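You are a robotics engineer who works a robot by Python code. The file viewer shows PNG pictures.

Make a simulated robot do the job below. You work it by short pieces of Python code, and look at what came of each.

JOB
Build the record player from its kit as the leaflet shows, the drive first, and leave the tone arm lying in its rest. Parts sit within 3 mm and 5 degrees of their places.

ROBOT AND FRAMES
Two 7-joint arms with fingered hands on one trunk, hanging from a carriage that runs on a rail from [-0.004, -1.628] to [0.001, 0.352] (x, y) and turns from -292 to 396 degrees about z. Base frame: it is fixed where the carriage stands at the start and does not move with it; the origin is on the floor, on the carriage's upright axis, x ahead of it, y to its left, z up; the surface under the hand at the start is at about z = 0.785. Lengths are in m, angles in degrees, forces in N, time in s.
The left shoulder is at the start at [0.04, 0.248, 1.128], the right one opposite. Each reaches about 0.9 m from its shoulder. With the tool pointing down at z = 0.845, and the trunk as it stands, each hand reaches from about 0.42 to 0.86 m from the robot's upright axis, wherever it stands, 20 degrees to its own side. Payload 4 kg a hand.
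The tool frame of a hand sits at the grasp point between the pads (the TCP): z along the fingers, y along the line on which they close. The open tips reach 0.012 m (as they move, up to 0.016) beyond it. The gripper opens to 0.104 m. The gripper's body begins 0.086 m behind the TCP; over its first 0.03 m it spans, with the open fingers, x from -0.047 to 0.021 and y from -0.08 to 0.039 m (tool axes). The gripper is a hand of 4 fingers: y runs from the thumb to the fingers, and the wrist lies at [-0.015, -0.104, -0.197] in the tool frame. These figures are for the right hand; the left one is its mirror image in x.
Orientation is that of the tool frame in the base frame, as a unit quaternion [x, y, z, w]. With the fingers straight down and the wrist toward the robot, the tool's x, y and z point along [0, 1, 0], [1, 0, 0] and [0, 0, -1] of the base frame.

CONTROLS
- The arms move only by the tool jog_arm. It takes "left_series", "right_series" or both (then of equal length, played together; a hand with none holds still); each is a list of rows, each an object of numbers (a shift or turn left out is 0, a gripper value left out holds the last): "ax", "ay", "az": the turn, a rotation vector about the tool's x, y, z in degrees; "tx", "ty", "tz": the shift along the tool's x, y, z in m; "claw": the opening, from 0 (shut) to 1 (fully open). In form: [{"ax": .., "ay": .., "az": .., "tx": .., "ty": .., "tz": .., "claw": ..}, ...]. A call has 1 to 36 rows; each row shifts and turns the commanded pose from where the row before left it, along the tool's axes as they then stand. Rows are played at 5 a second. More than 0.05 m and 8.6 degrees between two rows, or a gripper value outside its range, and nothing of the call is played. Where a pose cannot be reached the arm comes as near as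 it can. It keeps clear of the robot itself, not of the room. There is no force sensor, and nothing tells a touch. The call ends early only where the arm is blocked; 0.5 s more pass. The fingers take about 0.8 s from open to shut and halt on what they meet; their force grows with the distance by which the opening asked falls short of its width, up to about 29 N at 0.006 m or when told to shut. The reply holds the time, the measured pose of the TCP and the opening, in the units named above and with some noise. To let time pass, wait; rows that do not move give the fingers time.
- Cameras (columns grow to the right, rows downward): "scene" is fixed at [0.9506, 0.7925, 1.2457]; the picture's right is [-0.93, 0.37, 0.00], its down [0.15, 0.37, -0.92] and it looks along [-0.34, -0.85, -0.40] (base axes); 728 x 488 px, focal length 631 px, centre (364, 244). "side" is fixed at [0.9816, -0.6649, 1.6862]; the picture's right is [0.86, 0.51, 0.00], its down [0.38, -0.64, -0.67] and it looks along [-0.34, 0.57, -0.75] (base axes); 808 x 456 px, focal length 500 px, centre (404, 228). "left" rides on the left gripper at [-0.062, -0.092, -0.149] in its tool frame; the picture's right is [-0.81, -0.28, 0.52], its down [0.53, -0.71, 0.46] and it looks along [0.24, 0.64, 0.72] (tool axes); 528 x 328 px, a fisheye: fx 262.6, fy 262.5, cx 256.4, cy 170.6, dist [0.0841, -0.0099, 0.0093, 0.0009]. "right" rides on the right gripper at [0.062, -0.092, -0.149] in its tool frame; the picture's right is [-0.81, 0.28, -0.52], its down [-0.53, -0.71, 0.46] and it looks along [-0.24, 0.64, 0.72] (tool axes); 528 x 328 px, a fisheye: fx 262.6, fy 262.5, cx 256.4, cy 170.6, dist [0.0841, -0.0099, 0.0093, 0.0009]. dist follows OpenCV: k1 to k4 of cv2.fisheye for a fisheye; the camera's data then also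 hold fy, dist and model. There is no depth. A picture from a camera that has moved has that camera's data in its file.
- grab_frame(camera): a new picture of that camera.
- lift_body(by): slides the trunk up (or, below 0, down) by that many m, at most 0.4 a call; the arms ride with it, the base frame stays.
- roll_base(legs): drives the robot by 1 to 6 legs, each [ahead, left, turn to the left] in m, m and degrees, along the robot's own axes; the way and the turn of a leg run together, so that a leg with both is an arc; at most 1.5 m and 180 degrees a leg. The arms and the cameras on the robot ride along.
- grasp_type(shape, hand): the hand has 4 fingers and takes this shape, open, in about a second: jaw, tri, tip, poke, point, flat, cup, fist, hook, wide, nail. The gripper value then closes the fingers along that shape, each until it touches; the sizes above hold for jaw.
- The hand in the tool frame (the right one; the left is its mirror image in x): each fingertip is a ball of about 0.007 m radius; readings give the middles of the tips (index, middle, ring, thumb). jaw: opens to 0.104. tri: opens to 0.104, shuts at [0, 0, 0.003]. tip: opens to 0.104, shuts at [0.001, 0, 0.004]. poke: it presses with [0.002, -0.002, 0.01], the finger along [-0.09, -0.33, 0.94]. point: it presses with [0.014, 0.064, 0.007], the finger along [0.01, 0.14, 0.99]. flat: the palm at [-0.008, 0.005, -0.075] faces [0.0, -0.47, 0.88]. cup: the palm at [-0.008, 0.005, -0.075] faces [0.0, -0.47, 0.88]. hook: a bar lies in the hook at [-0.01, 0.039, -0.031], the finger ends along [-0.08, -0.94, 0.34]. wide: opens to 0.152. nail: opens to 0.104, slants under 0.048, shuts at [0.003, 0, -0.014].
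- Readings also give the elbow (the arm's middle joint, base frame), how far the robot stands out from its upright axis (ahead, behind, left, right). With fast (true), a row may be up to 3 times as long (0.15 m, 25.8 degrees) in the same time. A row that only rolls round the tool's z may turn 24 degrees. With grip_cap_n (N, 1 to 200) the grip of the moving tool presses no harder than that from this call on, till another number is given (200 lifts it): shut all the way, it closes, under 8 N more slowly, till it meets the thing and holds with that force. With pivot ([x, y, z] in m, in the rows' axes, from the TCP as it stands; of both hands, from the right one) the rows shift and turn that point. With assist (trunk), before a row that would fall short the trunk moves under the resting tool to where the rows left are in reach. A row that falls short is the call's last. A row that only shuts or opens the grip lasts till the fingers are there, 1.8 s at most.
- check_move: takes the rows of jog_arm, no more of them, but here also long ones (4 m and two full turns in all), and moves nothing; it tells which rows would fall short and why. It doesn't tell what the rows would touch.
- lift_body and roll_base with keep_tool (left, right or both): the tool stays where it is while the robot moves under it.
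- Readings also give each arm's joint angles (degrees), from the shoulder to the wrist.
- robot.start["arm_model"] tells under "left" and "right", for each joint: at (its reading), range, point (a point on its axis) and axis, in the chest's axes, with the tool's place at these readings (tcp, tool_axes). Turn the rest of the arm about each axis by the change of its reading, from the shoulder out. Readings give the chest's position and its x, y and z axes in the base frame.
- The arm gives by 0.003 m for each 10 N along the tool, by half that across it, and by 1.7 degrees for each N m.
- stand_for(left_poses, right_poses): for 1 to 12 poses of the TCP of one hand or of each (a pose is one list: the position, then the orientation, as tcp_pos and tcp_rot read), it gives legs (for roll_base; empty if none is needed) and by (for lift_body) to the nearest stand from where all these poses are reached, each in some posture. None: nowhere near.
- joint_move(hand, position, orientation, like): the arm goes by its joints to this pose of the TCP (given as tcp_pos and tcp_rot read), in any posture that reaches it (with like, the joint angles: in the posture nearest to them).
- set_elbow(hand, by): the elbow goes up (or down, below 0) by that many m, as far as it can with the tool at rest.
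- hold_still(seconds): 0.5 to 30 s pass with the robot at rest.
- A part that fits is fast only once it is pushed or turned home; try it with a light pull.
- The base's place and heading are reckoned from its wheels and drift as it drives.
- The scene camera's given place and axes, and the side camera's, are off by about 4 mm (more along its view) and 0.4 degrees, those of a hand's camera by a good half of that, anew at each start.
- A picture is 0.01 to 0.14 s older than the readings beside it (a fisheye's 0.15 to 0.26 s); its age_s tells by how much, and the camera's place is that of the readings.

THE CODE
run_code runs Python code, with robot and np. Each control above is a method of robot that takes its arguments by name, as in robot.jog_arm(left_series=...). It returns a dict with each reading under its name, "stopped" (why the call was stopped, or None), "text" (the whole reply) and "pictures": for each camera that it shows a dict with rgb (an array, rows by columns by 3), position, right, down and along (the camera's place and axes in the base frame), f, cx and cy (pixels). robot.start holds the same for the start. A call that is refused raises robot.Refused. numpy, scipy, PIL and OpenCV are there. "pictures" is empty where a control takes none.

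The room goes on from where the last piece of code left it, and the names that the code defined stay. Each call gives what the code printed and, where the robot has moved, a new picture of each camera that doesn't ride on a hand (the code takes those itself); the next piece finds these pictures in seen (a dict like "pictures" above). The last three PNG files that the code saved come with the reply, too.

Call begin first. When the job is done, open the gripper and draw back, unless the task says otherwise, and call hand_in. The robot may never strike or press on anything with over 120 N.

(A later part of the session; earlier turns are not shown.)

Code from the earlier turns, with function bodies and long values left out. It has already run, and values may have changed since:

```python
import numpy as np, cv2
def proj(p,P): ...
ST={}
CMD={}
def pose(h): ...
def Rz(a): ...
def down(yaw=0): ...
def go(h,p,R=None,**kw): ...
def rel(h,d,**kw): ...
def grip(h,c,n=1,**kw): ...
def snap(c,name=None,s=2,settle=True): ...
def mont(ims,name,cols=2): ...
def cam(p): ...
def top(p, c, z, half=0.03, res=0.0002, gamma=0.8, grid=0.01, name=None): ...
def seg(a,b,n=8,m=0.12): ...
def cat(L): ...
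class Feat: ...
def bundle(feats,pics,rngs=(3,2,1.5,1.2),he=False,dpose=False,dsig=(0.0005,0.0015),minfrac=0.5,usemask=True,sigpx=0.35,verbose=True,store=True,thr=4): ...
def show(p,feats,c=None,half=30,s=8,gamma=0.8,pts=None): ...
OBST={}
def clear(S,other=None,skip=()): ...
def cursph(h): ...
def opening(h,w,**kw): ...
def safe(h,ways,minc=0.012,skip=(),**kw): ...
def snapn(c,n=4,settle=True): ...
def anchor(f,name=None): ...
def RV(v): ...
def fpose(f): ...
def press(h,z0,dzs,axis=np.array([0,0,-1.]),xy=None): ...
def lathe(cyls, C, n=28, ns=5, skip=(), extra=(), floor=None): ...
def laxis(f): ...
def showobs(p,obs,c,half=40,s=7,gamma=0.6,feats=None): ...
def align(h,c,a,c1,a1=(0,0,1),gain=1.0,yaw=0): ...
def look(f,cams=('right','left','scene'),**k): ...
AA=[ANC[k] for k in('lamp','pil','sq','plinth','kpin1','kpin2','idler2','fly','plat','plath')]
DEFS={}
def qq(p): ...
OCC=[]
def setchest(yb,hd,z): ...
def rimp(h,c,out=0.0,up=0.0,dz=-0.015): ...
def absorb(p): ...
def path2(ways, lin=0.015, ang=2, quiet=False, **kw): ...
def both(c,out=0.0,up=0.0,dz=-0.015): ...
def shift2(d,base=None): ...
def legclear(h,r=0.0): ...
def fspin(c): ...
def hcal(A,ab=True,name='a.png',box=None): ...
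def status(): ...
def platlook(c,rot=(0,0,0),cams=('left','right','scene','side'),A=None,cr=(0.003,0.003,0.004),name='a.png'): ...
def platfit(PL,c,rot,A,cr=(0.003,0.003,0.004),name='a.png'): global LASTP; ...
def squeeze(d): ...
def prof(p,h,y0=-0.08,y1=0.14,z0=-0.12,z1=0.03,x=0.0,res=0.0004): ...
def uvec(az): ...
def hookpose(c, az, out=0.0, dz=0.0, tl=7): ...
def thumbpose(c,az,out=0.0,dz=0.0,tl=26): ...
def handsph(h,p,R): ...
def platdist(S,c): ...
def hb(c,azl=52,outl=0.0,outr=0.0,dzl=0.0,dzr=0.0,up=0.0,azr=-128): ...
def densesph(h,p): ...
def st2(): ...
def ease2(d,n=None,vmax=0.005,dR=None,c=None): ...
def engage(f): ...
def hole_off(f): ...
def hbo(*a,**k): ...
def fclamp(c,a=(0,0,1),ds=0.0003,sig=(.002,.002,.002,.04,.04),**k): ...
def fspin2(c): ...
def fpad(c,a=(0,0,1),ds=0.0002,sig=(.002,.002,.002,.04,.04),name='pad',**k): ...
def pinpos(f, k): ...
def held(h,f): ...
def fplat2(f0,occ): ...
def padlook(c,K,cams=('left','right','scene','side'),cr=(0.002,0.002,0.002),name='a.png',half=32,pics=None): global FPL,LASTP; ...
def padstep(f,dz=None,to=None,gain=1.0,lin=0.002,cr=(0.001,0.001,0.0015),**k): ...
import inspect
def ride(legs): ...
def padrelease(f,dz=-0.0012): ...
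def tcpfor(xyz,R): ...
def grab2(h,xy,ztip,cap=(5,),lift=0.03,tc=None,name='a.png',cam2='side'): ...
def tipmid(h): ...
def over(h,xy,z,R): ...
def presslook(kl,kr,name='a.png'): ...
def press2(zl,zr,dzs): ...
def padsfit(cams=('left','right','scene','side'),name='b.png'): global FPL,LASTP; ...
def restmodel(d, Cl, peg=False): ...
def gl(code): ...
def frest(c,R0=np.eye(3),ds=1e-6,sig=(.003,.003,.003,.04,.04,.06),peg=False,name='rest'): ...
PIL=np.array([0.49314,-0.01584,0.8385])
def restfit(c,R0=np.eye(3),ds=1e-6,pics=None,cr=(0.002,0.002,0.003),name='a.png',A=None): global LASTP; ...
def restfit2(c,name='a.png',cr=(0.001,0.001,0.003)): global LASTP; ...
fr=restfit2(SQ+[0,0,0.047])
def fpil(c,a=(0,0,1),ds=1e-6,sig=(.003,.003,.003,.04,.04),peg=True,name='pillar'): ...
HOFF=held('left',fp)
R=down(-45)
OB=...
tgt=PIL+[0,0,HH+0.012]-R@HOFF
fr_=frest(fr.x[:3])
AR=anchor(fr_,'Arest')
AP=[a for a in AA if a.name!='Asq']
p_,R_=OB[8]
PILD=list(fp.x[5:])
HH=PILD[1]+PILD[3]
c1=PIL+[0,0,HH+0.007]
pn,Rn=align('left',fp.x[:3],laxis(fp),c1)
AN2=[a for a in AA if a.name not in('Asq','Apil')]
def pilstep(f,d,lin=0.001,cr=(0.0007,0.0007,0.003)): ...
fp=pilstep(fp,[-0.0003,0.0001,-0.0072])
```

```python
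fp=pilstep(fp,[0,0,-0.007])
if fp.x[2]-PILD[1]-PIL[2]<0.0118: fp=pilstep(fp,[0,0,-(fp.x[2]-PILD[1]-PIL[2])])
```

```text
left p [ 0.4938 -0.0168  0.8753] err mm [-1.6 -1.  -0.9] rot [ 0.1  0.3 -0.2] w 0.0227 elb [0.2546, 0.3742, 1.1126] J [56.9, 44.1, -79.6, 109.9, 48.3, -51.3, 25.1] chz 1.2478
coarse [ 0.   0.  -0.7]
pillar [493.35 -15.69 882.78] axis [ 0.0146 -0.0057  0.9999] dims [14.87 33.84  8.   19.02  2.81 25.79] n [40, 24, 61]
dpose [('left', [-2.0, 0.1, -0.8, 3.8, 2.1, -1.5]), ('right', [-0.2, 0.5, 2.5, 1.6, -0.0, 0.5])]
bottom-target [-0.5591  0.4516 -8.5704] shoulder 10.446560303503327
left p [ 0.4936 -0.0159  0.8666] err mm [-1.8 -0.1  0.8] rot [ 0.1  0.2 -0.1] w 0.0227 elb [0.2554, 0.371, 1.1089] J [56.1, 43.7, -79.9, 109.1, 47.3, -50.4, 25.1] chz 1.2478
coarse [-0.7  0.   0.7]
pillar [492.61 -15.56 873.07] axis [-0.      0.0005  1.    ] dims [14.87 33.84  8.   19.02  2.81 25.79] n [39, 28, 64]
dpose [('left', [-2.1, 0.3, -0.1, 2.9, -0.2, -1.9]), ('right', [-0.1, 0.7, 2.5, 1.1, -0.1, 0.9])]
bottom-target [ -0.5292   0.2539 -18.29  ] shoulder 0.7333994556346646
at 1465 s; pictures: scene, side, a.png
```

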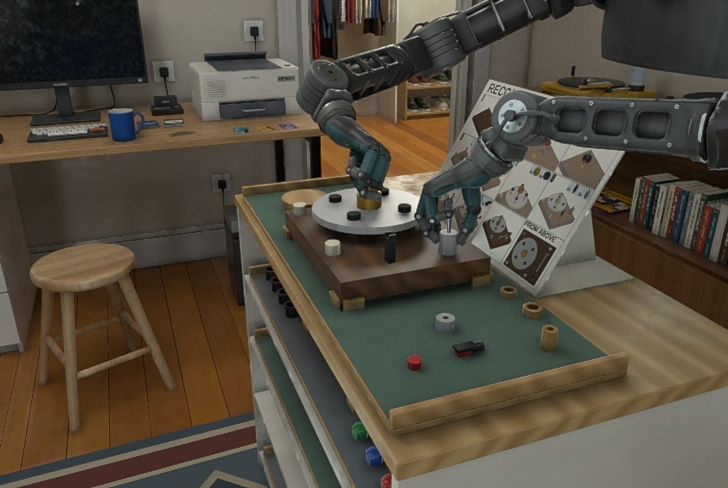

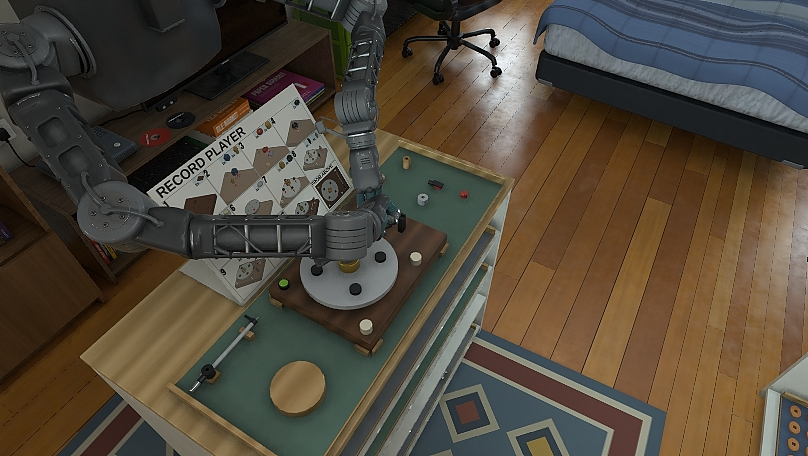

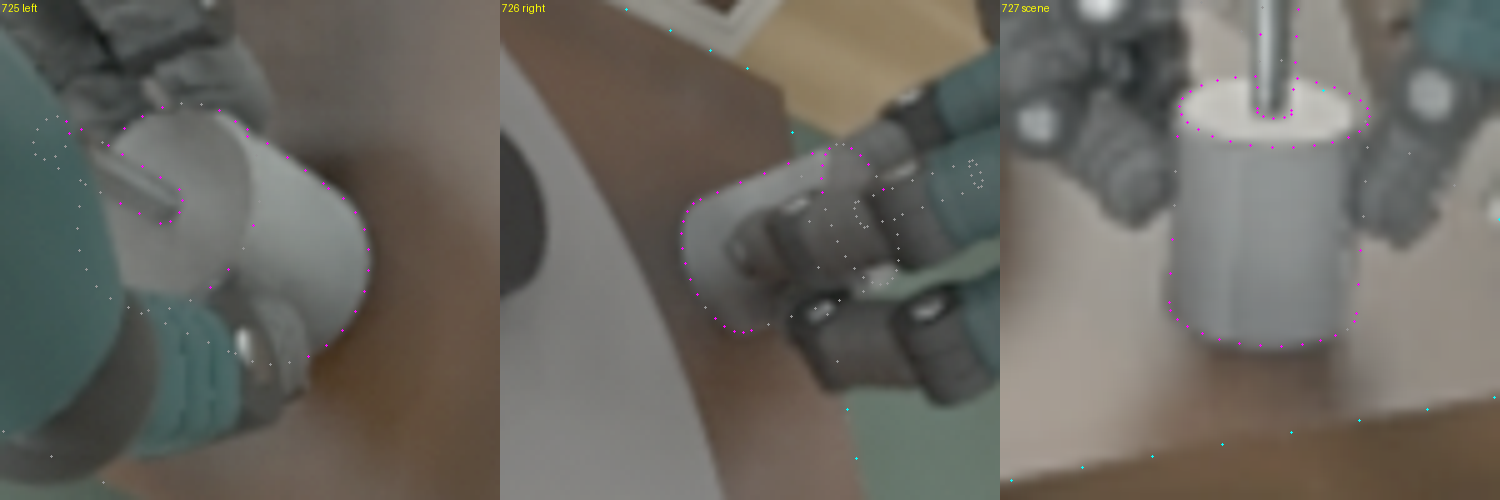

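```python
grip('left',0,n=3,grip_cap_n=14); grip('left',0,n=3,grip_cap_n=20)
z0=CMD['left'][0].copy()
press('left',z0[2],(0.002,0.004,0.006,0.008))
go('left',z0-[0,0,0.001],lin=0.002,quiet=True)
grip('left',0,n=3,grip_cap_n=2.5)
IM=[]
for dz in (0,0.003,0.006):
    go('left',z0+[0,0,dz],lin=0.001,quiet=True); ps=snapn('scene',3); print(dz,np.round((pose('left')[0]-CMD['left'][0])*1000,1),ST['left_width'])
    IM.append(show(ps,[fp],c=PIL+[0,0,0.025],half=28,s=8,gamma=0.7))
mont(IM,'a.png',3)
```

```text
left width 0.0224 tips [[-0.0094, 0.0157, 0.0043], [0.0095, 0.0175, 0.0041], [0.0251, -0.0036, -0.0661], [-0.0004, -0.0207, 0.0027]] None
left width 0.0199 tips [[-0.0094, 0.0157, 0.0043], [0.0095, 0.0175, 0.0041], [0.0251, -0.0036, -0.0661], [-0.0015, -0.0206, 0.0033]] None
dz 2.0 err [-1.8 -0.9  1.7] fk [-2.7 -0.3  1.9] rot [ 0.2  0.1 -0.2] tips [[-9.4, 15.7, 4.3], [9.5, 17.5, 4.1], [-1.5, -20.6, 3.3]] w 0.0202
dz 4.0 err [-2.1 -1.4  3.5] fk [-3.1 -1.2  4. ] rot [ 0.   0.2 -0.2] tips [[-9.4, 15.7, 4.3], [9.4, 16.1, 3.2], [-1.5, -20.6, 3.3]] w 0.0203
dz 6.0 err [-2.3 -1.1  4.6] fk [-3.1 -0.9  5. ] rot [ 0.   0.2 -0.2] tips [[-9.4, 15.7, 4.3], [9.4, 16.1, 3.2], [-1.5, -20.6, 3.3]] w 0.0204
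dz 8.0 err [-2.1 -1.2  6.4] fk [-2.7 -1.1  7.2] rot [ 0.   0.2 -0.2] tips [[-9.4, 15.7, 4.3], [9.4, 16.1, 3.2], [-0.8, -20.7, 2.2]] w 0.0204
left width 0.0219 tips [[-0.0091, 0.0169, 0.0036], [0.0088, 0.0176, 0.0043], [0.0249, -0.005, -0.0647], [-0.0002, -0.021, 0.0024]] None
0 [-1.9 -1.5  0.1] 0.0211
0.003 [-1.9 -0.9 -1.9] 0.0214
0.006 [-2.8 -0.6 -0.9] 0.0214
at 1475 s; pictures: scene, side, a.png
```

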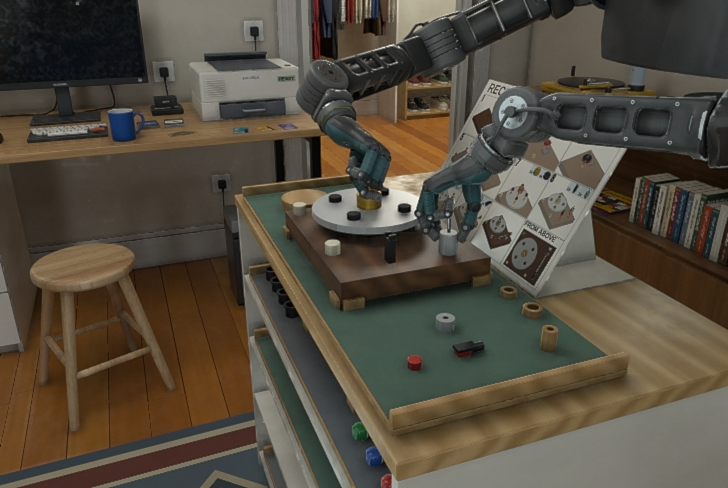

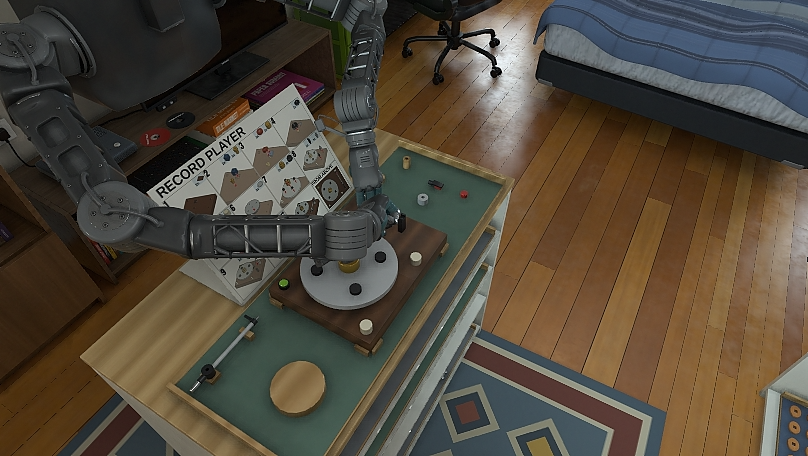

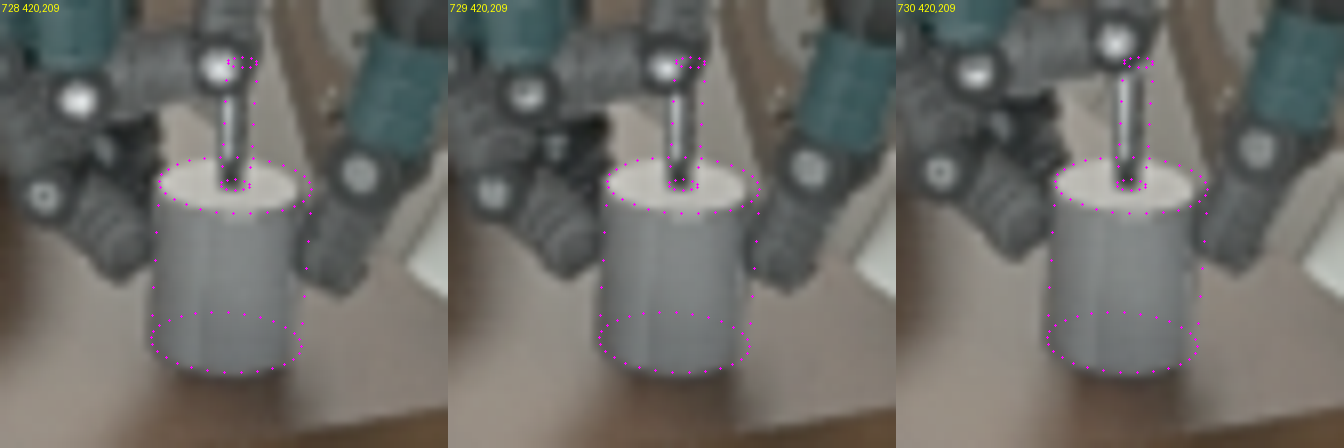

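```python
opening('left',0.034); opening('left',0.046)
rel('left',[0,0,0.06],lin=0.01,quiet=True)
OBST['pillar']=(PIL[0],PIL[1],0.015,0.83,0.873); OBST['pillarpin']=(PIL[0],PIL[1],0.003,0.83,0.899)
fp=fpil(PIL+[0,0,0.0345],sig=(.003,.003,.003,.03,.03),peg=False,ds=0.0004)
look(fp,cams=('left','right','scene'),A=AN2+[AR],cr=(0.001,0.001,0.001),half=50,c=PIL+[0,0,0.03])
```

```text
left width 0.0358 tips [[-0.0093, 0.0242, 0.0035], [0.0083, 0.0255, 0.0044], [0.0255, -0.0071, -0.0562], [-0.0001, -0.0252, 0.0029]] None
left width 0.0462 tips [[-0.0088, 0.03, 0.0035], [0.0087, 0.0308, 0.0038], [0.0255, -0.0071, -0.0562], [-0.0001, -0.031, 0.0023]] None
coarse [ 0.   0.  -0.7]
pillar [492.88 -16.08 872.46] axis [-0.0027 -0.0049  1.    ] dims [15.12 33.42  8.   19.02  2.59 25.44] n [78, 71, 75]
dpose [('left', [-1.7, -0.4, 0.1, 4.5, 3.3, -2.6]), ('right', [0.1, 1.0, 2.3, 1.3, 1.2, 0.8])]
at 1480 s; pictures: scene, side, a.png
```

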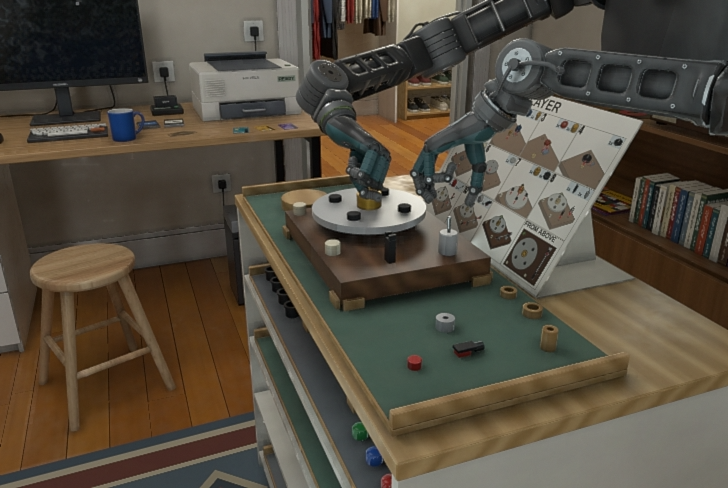

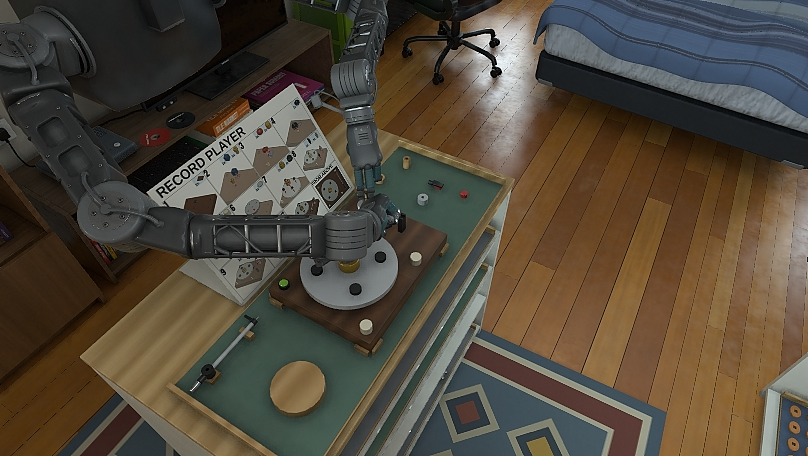

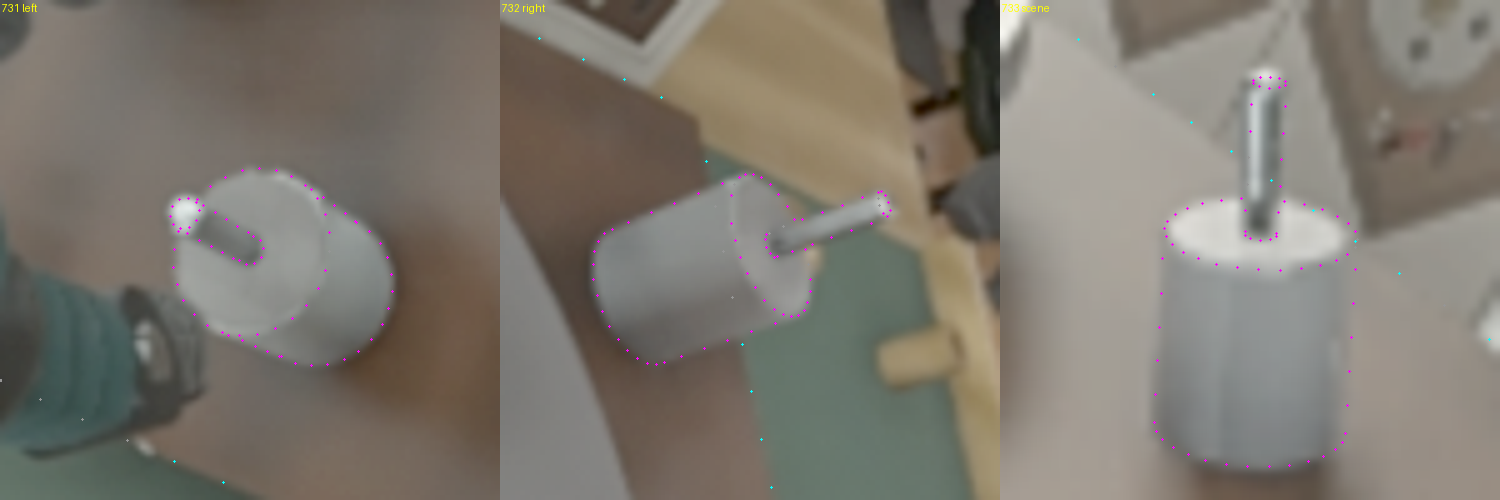

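```python
FPIL=fp; APIL=anchor(fp,'Apillar')
safe('left',[([0.52,0.06,0.97],None)],minc=0.02,lin=0.02)
safe('right',[([0.63,-0.12,0.97],None),([0.58,-0.33,0.97],down(40))],minc=0.025,lin=0.025,ang=5)
TA=[]
for p_,R_ in (([0.50,-0.42,0.88],down(20)),([0.49,-0.47,0.87],down(0)),([0.47,-0.40,0.87],down(75)),([0.50,-0.50,0.88],down(75))):
    safe('right',[(p_,R_)],minc=0.02,lin=0.025,ang=5); TA.append(snapn('right',4))
pd=snapn('side',4)
mont([show(p,[],c=[0.453,-0.44,0.815],half=125,s=3,gamma=0.6) for p in TA],'a.png',2)
```

```text
path left ikerr 0.0000 [ 65.  55. -73. 113.  67. -55.  13.] pillarpin 35, other 48, pillar 55, rest 67
left p [0.5191 0.059  0.9708] err mm [-0.9 -1.   0.8] rot [ 0.   0.2 -0.1] w 0.0462 elb [0.2331, 0.415, 1.1678] J [65.5, 55.1, -74.0, 113.1, 67.5, -55.0, 12.9] chz 1.2476
path right ikerr 0.0000 [ 67.  61. -73. 100.  81. -51.  -3.] padK0 44, clampA 45, leaf 52, platter 52
right p [ 0.5816 -0.3291  0.9723] err mm [1.6 0.9 2.3] rot [0.3 0.1 0.1] w 0.0001 elb [0.216, -0.5988, 1.192] J [69.7, 61.2, -76.4, 99.6, 82.0, -50.3, -3.2] chz 1.2479
path right ikerr 0.0000 [ 57.  78. -81. 112.  58. -36.  27.] armtube 76, stand 82, arm 83, armtube2 83
right p [ 0.5008 -0.4183  0.8815] err mm [0.8 1.7 1.5] rot [ 0.5 -0.3  0.4] w 0.0001 elb [0.1213, -0.6419, 1.1996] J [56.2, 78.3, -80.1, 112.2, 58.6, -35.9, 25.7] chz 1.2479
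path right ikerr 0.0000 [ 52.  82. -79. 114.  42. -41.  54.] arm 59, armtube3 65, armtube 71, rail 74
right p [ 0.4909 -0.4694  0.8715] err mm [0.9 0.6 1.5] rot [0.2 0.  0. ] w 0.0001 elb [0.1067, -0.6484, 1.2051] J [51.9, 81.9, -78.5, 114.3, 42.3, -41.2, 54.1] chz 1.2479
path right ikerr 0.0000 [ 54.  72. -74.  99. 111. -51. -65.] armtube2 57, armtube 58, arm 60, armtube3 70
right p [ 0.4724 -0.3985  0.8711] err mm [2.4 1.5 1.1] rot [ 0.3 -0.2  0.2] w 0.0001 elb [0.1506, -0.6266, 1.187] J [59.7, 72.9, -81.4, 98.9, 113.5, -50.0, -66.0] chz 1.2462
path right ikerr 0.0000 [ 60.  73. -78.  82. 122. -61. -82.] armtube 59, armtube2 64, arm 66, armtube3 76
right p [ 0.5018 -0.5     0.8819] err mm [1.8 0.  1.9] rot [ 0.3 -0.2  0.2] w 0.0001 elb [0.1536, -0.6281, 1.1857] J [58.7, 72.3, -76.2, 81.5, 122.0, -61.7, -81.6] chz 1.2462
at 1496 s; pictures: scene, side, a.png
```

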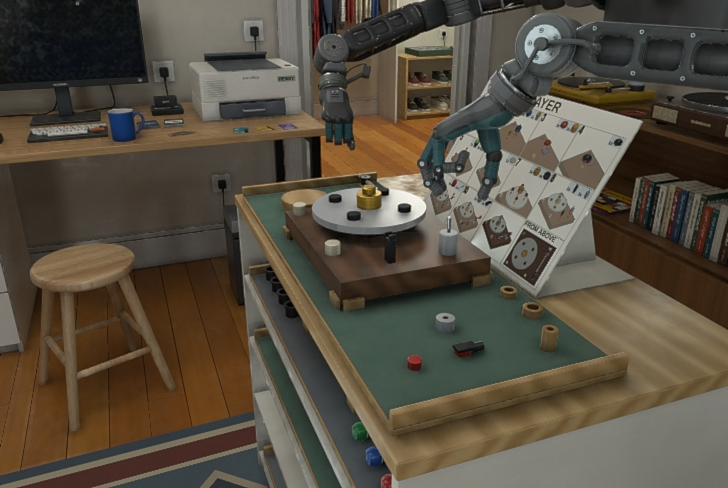

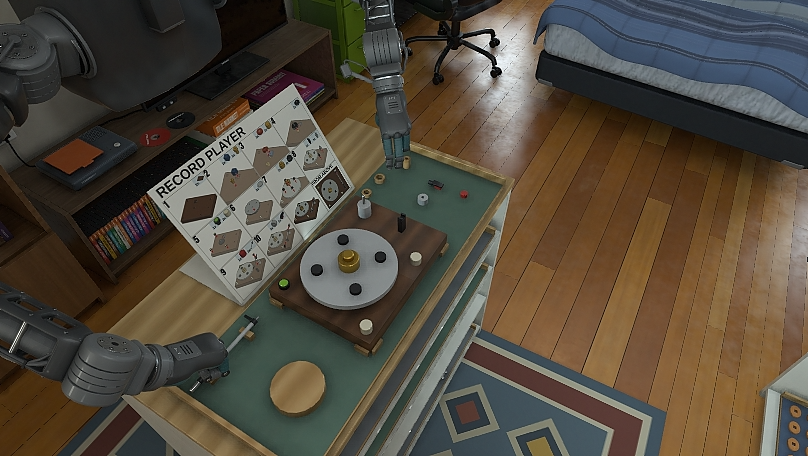

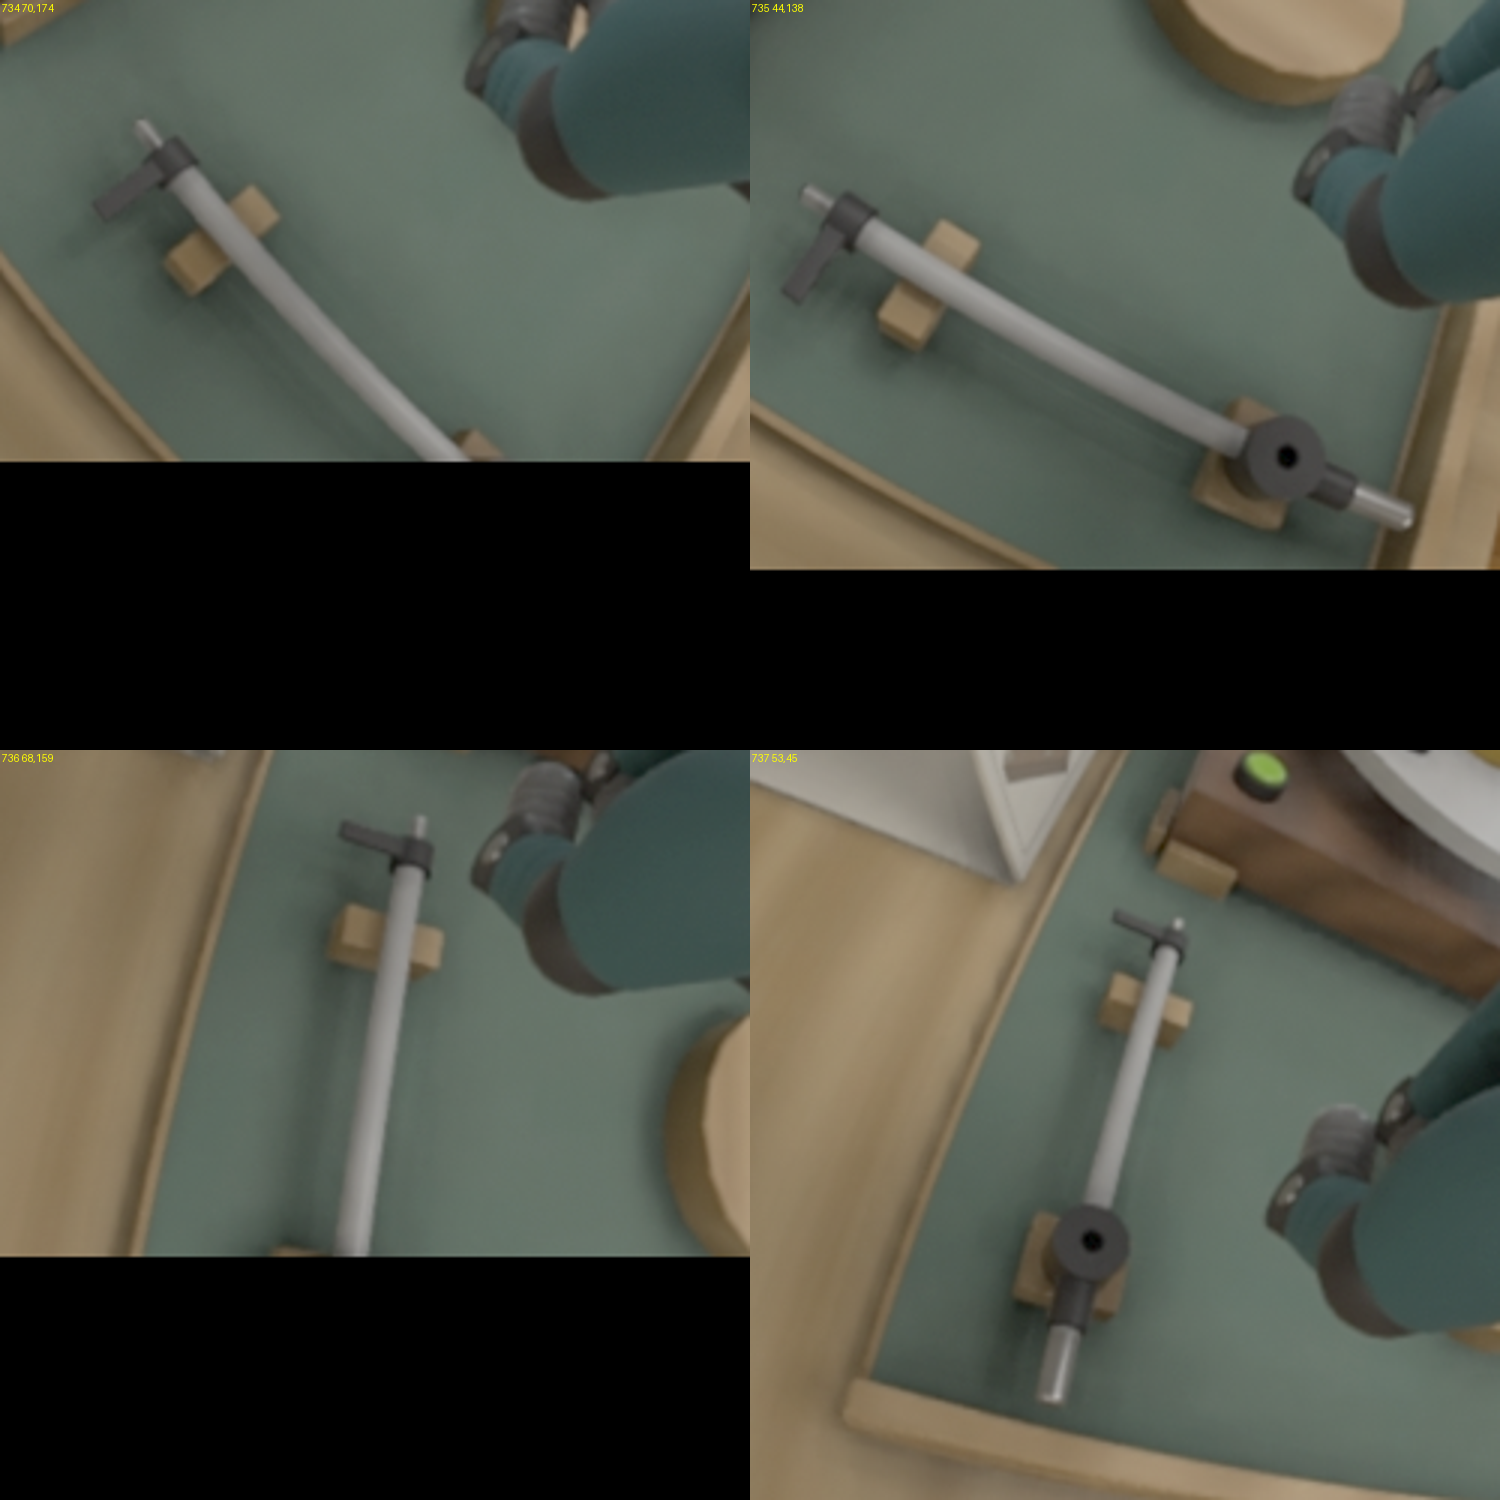

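```python
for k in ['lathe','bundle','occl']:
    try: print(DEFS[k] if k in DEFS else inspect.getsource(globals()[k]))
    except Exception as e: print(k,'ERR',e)
mont([top(p,[0.453,-0.435],0.818,half=(0.035,0.11),res=0.00014,gamma=0.6) for p in TA[1:]],'a.png',1)
```

```text
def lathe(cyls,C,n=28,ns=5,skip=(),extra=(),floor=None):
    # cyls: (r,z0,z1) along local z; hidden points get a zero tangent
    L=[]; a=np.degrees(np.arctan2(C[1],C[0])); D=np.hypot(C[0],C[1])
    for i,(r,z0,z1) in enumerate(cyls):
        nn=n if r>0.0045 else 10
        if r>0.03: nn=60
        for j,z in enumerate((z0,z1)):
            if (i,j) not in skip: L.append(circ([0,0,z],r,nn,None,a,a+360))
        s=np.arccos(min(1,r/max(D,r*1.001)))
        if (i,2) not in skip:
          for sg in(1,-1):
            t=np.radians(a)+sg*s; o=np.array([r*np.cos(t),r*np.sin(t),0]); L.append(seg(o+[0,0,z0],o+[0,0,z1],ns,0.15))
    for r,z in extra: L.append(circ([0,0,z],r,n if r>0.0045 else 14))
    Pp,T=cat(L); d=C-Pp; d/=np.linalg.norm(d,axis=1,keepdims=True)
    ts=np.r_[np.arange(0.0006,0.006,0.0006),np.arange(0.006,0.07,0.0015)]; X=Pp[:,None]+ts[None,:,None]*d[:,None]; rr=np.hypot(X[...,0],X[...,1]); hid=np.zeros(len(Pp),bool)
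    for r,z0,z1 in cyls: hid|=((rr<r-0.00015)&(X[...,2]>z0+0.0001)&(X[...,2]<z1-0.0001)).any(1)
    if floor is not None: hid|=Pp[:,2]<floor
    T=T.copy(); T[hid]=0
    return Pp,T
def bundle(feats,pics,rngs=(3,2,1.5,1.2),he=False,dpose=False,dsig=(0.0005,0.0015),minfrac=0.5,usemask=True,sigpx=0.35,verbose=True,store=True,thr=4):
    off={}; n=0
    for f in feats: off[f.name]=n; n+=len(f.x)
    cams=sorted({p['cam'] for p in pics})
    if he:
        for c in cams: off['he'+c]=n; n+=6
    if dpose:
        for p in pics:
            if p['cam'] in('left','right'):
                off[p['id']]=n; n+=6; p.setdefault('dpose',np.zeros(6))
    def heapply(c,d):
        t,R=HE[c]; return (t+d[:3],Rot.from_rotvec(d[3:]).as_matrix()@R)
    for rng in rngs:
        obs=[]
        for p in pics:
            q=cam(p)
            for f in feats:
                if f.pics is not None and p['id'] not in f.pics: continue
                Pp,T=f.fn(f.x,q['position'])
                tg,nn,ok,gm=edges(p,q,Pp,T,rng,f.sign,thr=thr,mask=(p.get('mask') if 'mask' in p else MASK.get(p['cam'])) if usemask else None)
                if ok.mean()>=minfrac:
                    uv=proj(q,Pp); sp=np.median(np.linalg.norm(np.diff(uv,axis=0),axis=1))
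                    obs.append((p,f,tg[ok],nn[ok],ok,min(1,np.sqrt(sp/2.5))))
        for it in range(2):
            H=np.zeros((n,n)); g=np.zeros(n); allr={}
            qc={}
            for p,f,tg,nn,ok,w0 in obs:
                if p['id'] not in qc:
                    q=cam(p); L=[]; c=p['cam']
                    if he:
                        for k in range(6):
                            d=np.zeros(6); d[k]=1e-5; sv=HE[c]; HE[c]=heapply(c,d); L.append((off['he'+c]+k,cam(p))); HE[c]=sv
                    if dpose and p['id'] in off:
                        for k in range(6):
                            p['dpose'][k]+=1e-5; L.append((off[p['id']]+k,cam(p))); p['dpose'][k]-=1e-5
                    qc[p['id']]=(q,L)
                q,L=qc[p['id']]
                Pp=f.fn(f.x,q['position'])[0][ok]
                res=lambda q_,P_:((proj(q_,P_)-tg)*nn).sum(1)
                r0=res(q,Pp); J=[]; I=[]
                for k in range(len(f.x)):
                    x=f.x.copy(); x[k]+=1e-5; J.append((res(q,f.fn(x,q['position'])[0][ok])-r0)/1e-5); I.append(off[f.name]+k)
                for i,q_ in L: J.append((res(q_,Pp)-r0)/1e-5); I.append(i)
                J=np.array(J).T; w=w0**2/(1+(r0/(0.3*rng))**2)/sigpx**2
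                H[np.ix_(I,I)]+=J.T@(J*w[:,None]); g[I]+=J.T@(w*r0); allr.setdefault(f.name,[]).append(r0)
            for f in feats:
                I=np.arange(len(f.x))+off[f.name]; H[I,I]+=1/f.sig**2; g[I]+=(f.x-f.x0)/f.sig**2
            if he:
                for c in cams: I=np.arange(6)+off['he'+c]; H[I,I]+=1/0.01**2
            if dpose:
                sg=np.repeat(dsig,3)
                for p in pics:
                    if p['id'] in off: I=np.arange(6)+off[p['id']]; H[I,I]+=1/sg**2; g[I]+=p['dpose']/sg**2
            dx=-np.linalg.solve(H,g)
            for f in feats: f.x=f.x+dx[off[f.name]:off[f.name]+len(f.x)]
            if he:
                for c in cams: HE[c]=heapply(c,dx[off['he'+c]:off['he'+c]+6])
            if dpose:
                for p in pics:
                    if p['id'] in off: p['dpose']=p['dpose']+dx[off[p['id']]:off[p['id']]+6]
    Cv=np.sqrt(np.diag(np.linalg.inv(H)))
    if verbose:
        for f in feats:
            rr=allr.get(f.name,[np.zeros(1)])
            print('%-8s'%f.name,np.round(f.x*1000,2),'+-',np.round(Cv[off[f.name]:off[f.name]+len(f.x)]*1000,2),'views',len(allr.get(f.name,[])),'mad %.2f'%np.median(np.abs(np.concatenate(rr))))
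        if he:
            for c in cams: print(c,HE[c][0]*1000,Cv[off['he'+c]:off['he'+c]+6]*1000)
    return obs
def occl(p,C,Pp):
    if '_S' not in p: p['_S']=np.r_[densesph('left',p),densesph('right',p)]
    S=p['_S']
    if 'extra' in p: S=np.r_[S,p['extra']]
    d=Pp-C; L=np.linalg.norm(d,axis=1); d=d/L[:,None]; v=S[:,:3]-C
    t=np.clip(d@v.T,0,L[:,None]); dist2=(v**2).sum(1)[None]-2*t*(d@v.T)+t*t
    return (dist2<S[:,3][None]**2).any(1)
at 1496 s; pictures: a.png
```

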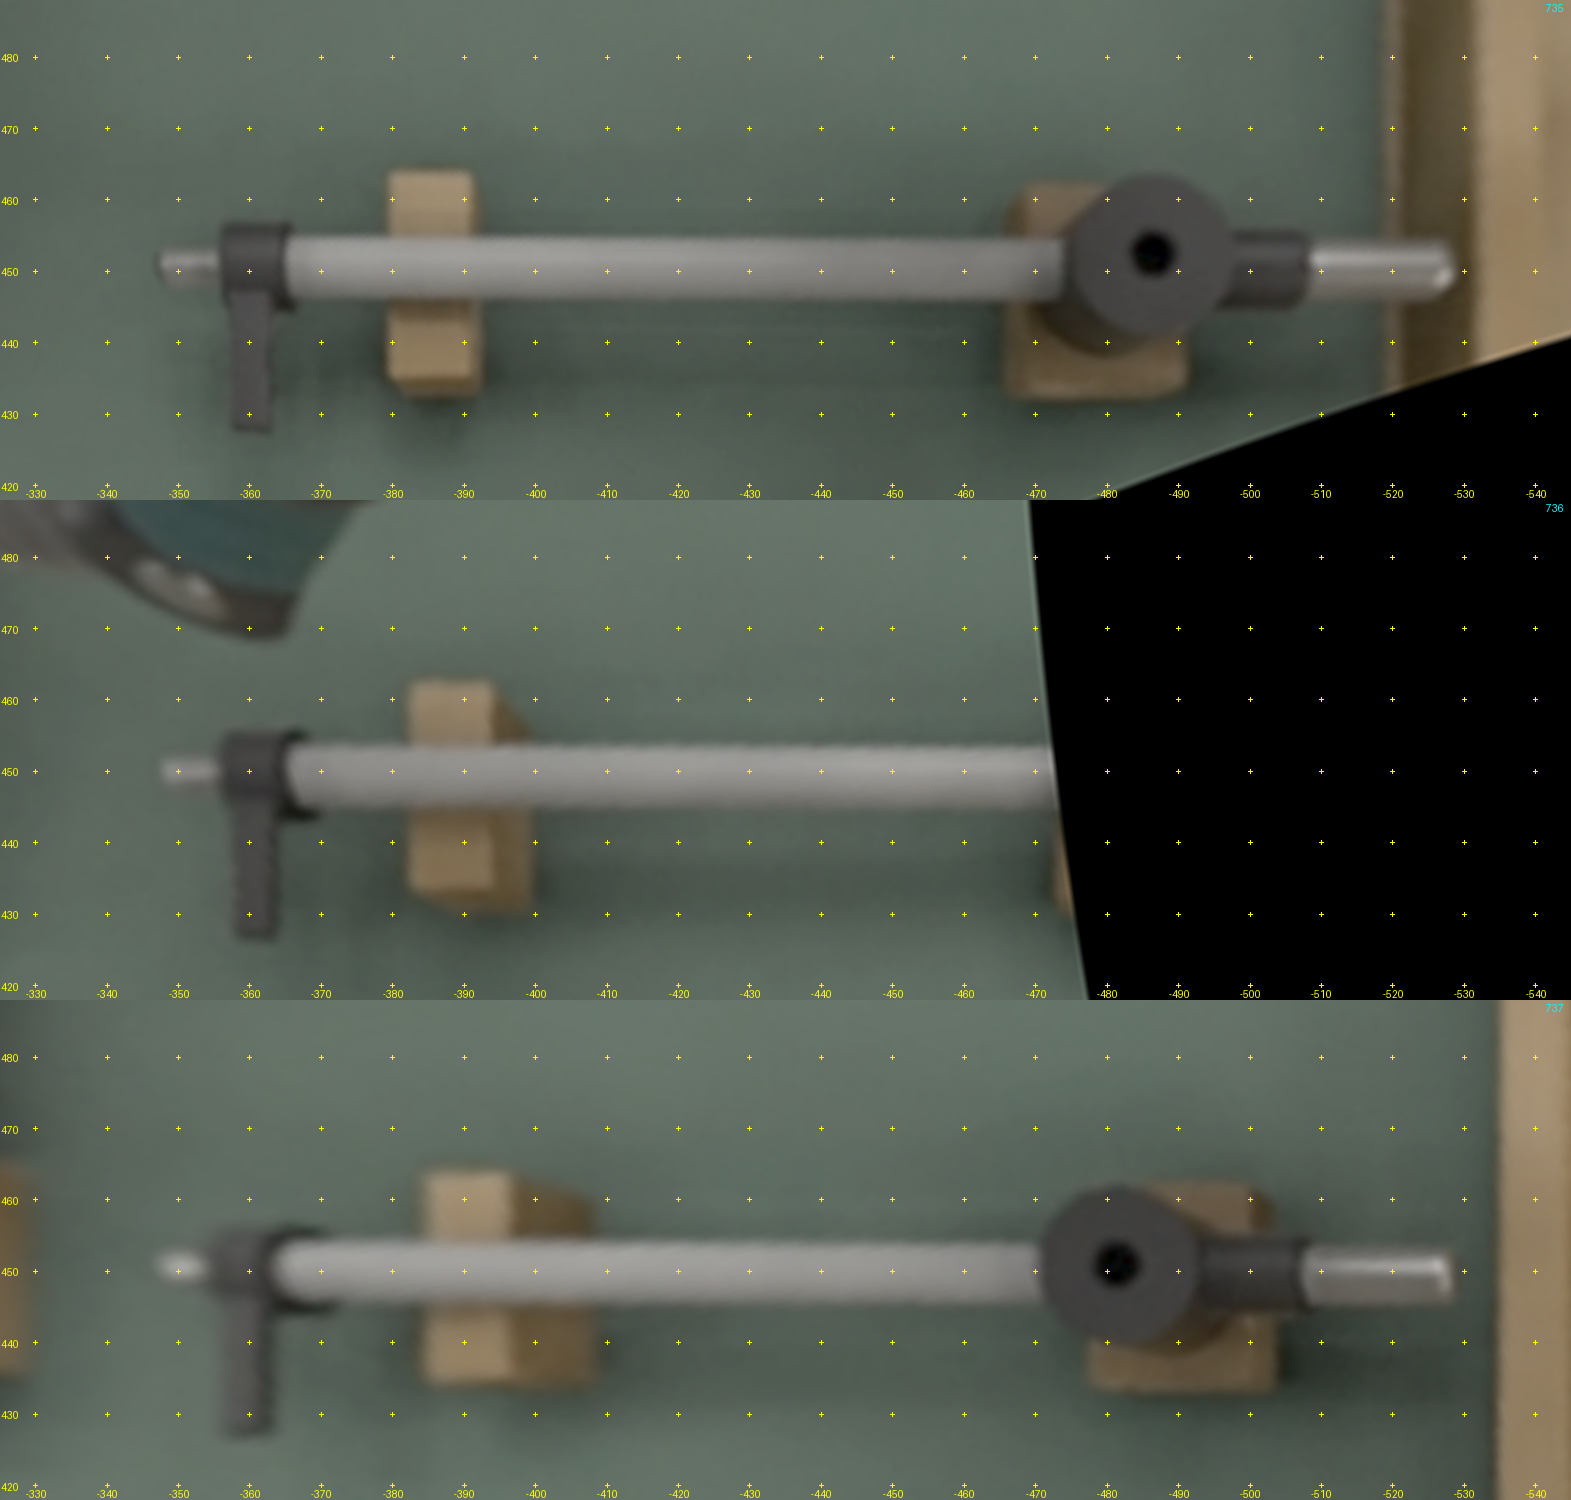

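```python
# origin: hub axis x tube axis; x to the front, y toward the finger lift
# 0 hub r,1 hub top,2 hub bottom,3 bore r,4 tube r,5 collar x0,6 collar x1,7 collar r,8 pin r,9 pin tip,10 rear collar r,11 rear collar end,12 stub r,13 stub end,14 lift x,15 lift y end,16 lift top
ARD=[0.011,0.008,0.008,0.0032,0.0042,0.118,0.128,0.006,0.0022,0.1365,0.0053,0.0245,0.0037,0.0445,0.1233,0.023,0.004]
RXZ=np.array([[0,0,1],[1,0,0],[0,1,0.]])  # lathe z -> arm x
def armmodel(d,Cl,parts='hfr'):
    L=[]
    Ph,Th=lathe([(d[0],-d[2],d[1])],Cl,extra=[(d[3],d[1])],ns=3)
    cy=[(d[4],0.009,d[5]),(d[7],d[5],d[6]),(d[8],d[6],d[9]),(d[10],-d[11],-0.009),(d[12],-d[13],-d[11])]
    Pt,Tt=lathe(cy,RXZ.T@Cl,n=16,ns=3,skip=[(0,0),(3,1),(0,2)]); Pt=Pt@RXZ.T; Tt=Tt@RXZ.T
    a=np.arctan2(Cl[2],Cl[1]); s=np.arccos(d[4]/np.hypot(Cl[1],Cl[2]))
    tb=cat([seg(np.array([0.012,d[4]*np.cos(a+g*s),d[4]*np.sin(a+g*s)]),np.array([d[5],d[4]*np.cos(a+g*s),d[4]*np.sin(a+g*s)]),22,0.03) for g in(1,-1)])
    fl=cat([seg(np.array([d[14]+g*0.003,0.008,d[16]]),np.array([d[14]+g*0.003,d[15],d[16]]),4,0.1) for g in(1,-1)]+[seg(np.array([d[14]-0.003,d[15],d[16]]),np.array([d[14]+0.003,d[15],d[16]]),2,0.3)])
    P_,T_=cat([(Ph,Th),(Pt,Tt),tb,fl]); dd=Cl-P_; dd/=np.linalg.norm(dd,axis=1,keepdims=True)
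    ts=np.r_[np.arange(0.0008,0.006,0.0008),np.arange(0.006,0.05,0.002)]; X_=P_[:,None]+ts[None,:,None]*dd[:,None]
    hid=((np.hypot(X_[...,0],X_[...,1])<d[0]-0.0002)&(X_[...,2]>-d[2]+0.0002)&(X_[...,2]<d[1]-0.0002)).any(1); rr=np.hypot(X_[...,1],X_[...,2])
    for r,x0,x1 in cy: hid|=((rr<r-0.0002)&(X_[...,0]>x0+0.0002)&(X_[...,0]<x1-0.0002)).any(1)
    T_=T_.copy(); T_[hid]=0; return P_,T_
def farm(c,R0,ds=1e-6,sig=(.003,.003,.003,.04,.04,.04),name='arm'):
    def fn(x,C):
        R=RV(x[3:6])@R0; Pl,Tl=armmodel(x[6:] if len(x)>6 else ARD,R.T@(C-x[:3])); return x[:3]+Pl@R.T,Tl@R.T
    free=ds>1e-5
    f=Feat(name,np.r_[c,0,0,0,ARD if free else []],fn,sig=np.r_[sig,np.ones(len(ARD))*ds if free else []]); f.R0=R0; return f
OCC[:]=[]
fa=farm([0.4505,-0.4835,0.817],Rz(90),ds=0.0015,sig=(.003,.003,.003,.01,.01,.02))
PA=TA+[pd]
for p in TA: p['dpose']=np.zeros(6)
obs=bundle([fa]+AN2,PA,rngs=(3,2.5,2,1.5,1.2),dpose=True,dsig=(0.001,0.002),minfrac=0.08,thr=2.5,verbose=False)
print(np.round(fa.x[:3]*1000,2),np.round(np.degrees(fa.x[3:6]),2),np.round(fa.x[6:]*1000,2),[np.round(p['dpose'][:3]*1000,1).tolist() for p in TA])
mont([showobs(TA[1],obs,[0.45,-0.495,0.817],45,5.5,gamma=0.6,feats=[fa]),showobs(TA[3],obs,[0.45,-0.495,0.817],45,5.5,gamma=0.6,feats=[fa]),showobs(TA[1],obs,[0.45,-0.365,0.817],35,7,gamma=0.6,feats=[fa]),showobs(TA[2],obs,[0.45,-0.365,0.817],35,7,gamma=0.6,feats=[fa]),showobs(TA[0],obs,[0.45,-0.365,0.817],35,7,gamma=0.6,feats=[fa])],'a.png',3)
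```

```text
[ 451.3  -483.97  815.03] [ 0.34 -0.32 -0.31] [ 10.93   9.03   9.02   2.88   3.99 119.22 128.76   4.78   1.46 137.55   5.27  23.66   3.04  44.29 124.61  24.2    2.2 ] [[0.8, 1.0, 2.0], [0.1, 0.4, 1.2], [1.0, 0.5, 1.3], [1.0, -0.8, 1.6]]
at 1496 s; pictures: a.png
```

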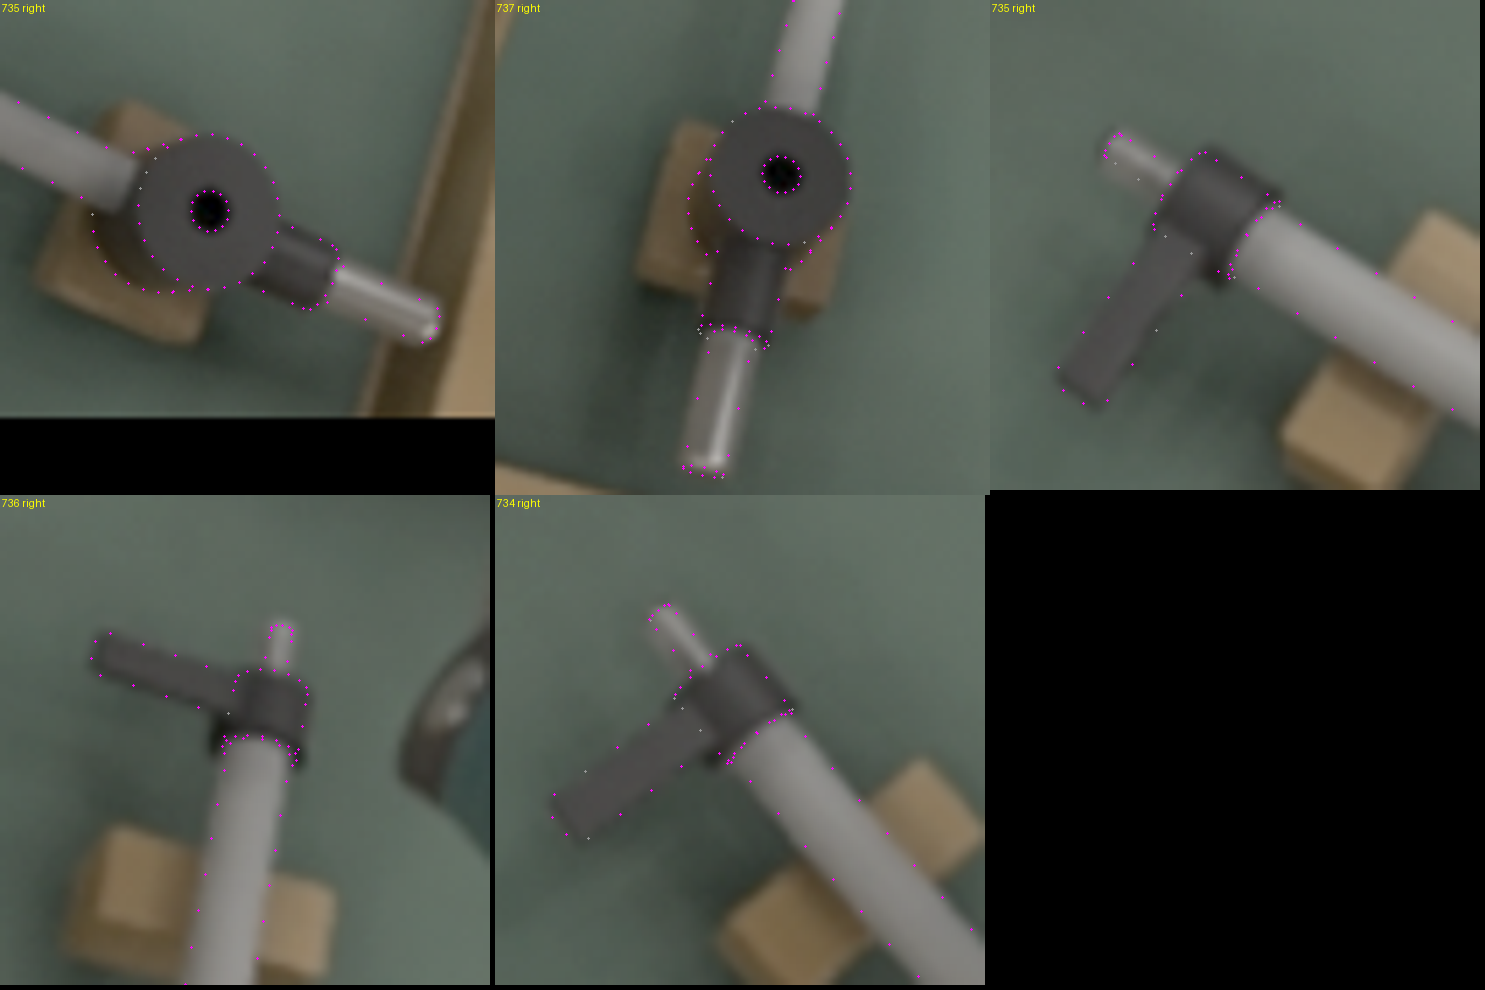

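```python
ARD=[0.0109,0.009,0.009,0.003,0.004,0.119,0.1287,0.0056,0.002,0.1372,0.0053,0.0239,0.0035,0.0443,0.1243,0.024,0.0025]
ARM0=(fa.x[:3].copy(),fpose(fa)[1])
safe('right',[([0.50,-0.48,0.97],down(60)),([0.52,-0.36,1.0],down(40))],minc=0.03,lin=0.03,ang=6)
safe('left',[([0.50,0.04,0.99],down(-10))],minc=0.03,lin=0.03,ang=6)
def ridecheck(dy,n=14):
    m={}
    for h in CMD:
        S=cursph(h)
        for t in np.linspace(0,1,n):
            for k,v in clear(S+[0,dy*t,0,0]).items(): m[(h,k)]=min(m.get((h,k),9),v)
    print(sorted([(round(v*1000),k) for k,v in m.items()])[:6]); return min(m.values())
ridecheck(-0.52)
```

```text
path right ikerr 0.0000 [ 70.  74. -75. 113.  85. -51.  -2.] arm 83, armtube3 91, rail 97, armtube 102
right p [ 0.5212 -0.3596  1.0009] err mm [1.2 0.4 0.9] rot [0.2 0.2 0.5] w 0.0001 elb [0.1555, -0.6339, 1.2132] J [70.8, 73.7, -75.9, 112.3, 85.3, -51.1, -2.8] chz 1.247
path left ikerr 0.0000 [ 65.  49. -73. 123.  43. -78.  62.] pillarpin 84, rest 99, pillar 100, plinth 124
left p [0.4998 0.0398 0.9908] err mm [-0.2 -0.2  0.8] rot [-0.1 -0.1 -0.1] w 0.0462 elb [0.2557, 0.394, 1.1582] J [65.2, 49.2, -73.6, 123.2, 42.6, -78.0, 62.3] chz 1.2474
[(47, ('left', 'leaf')), (72, ('left', 'clampA')), (84, ('left', 'pillarpin')), (97, ('left', 'padK1')), (97, ('left', 'padK2')), (107, ('left', 'pillar'))]
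at 1500 s; pictures: scene, side
```

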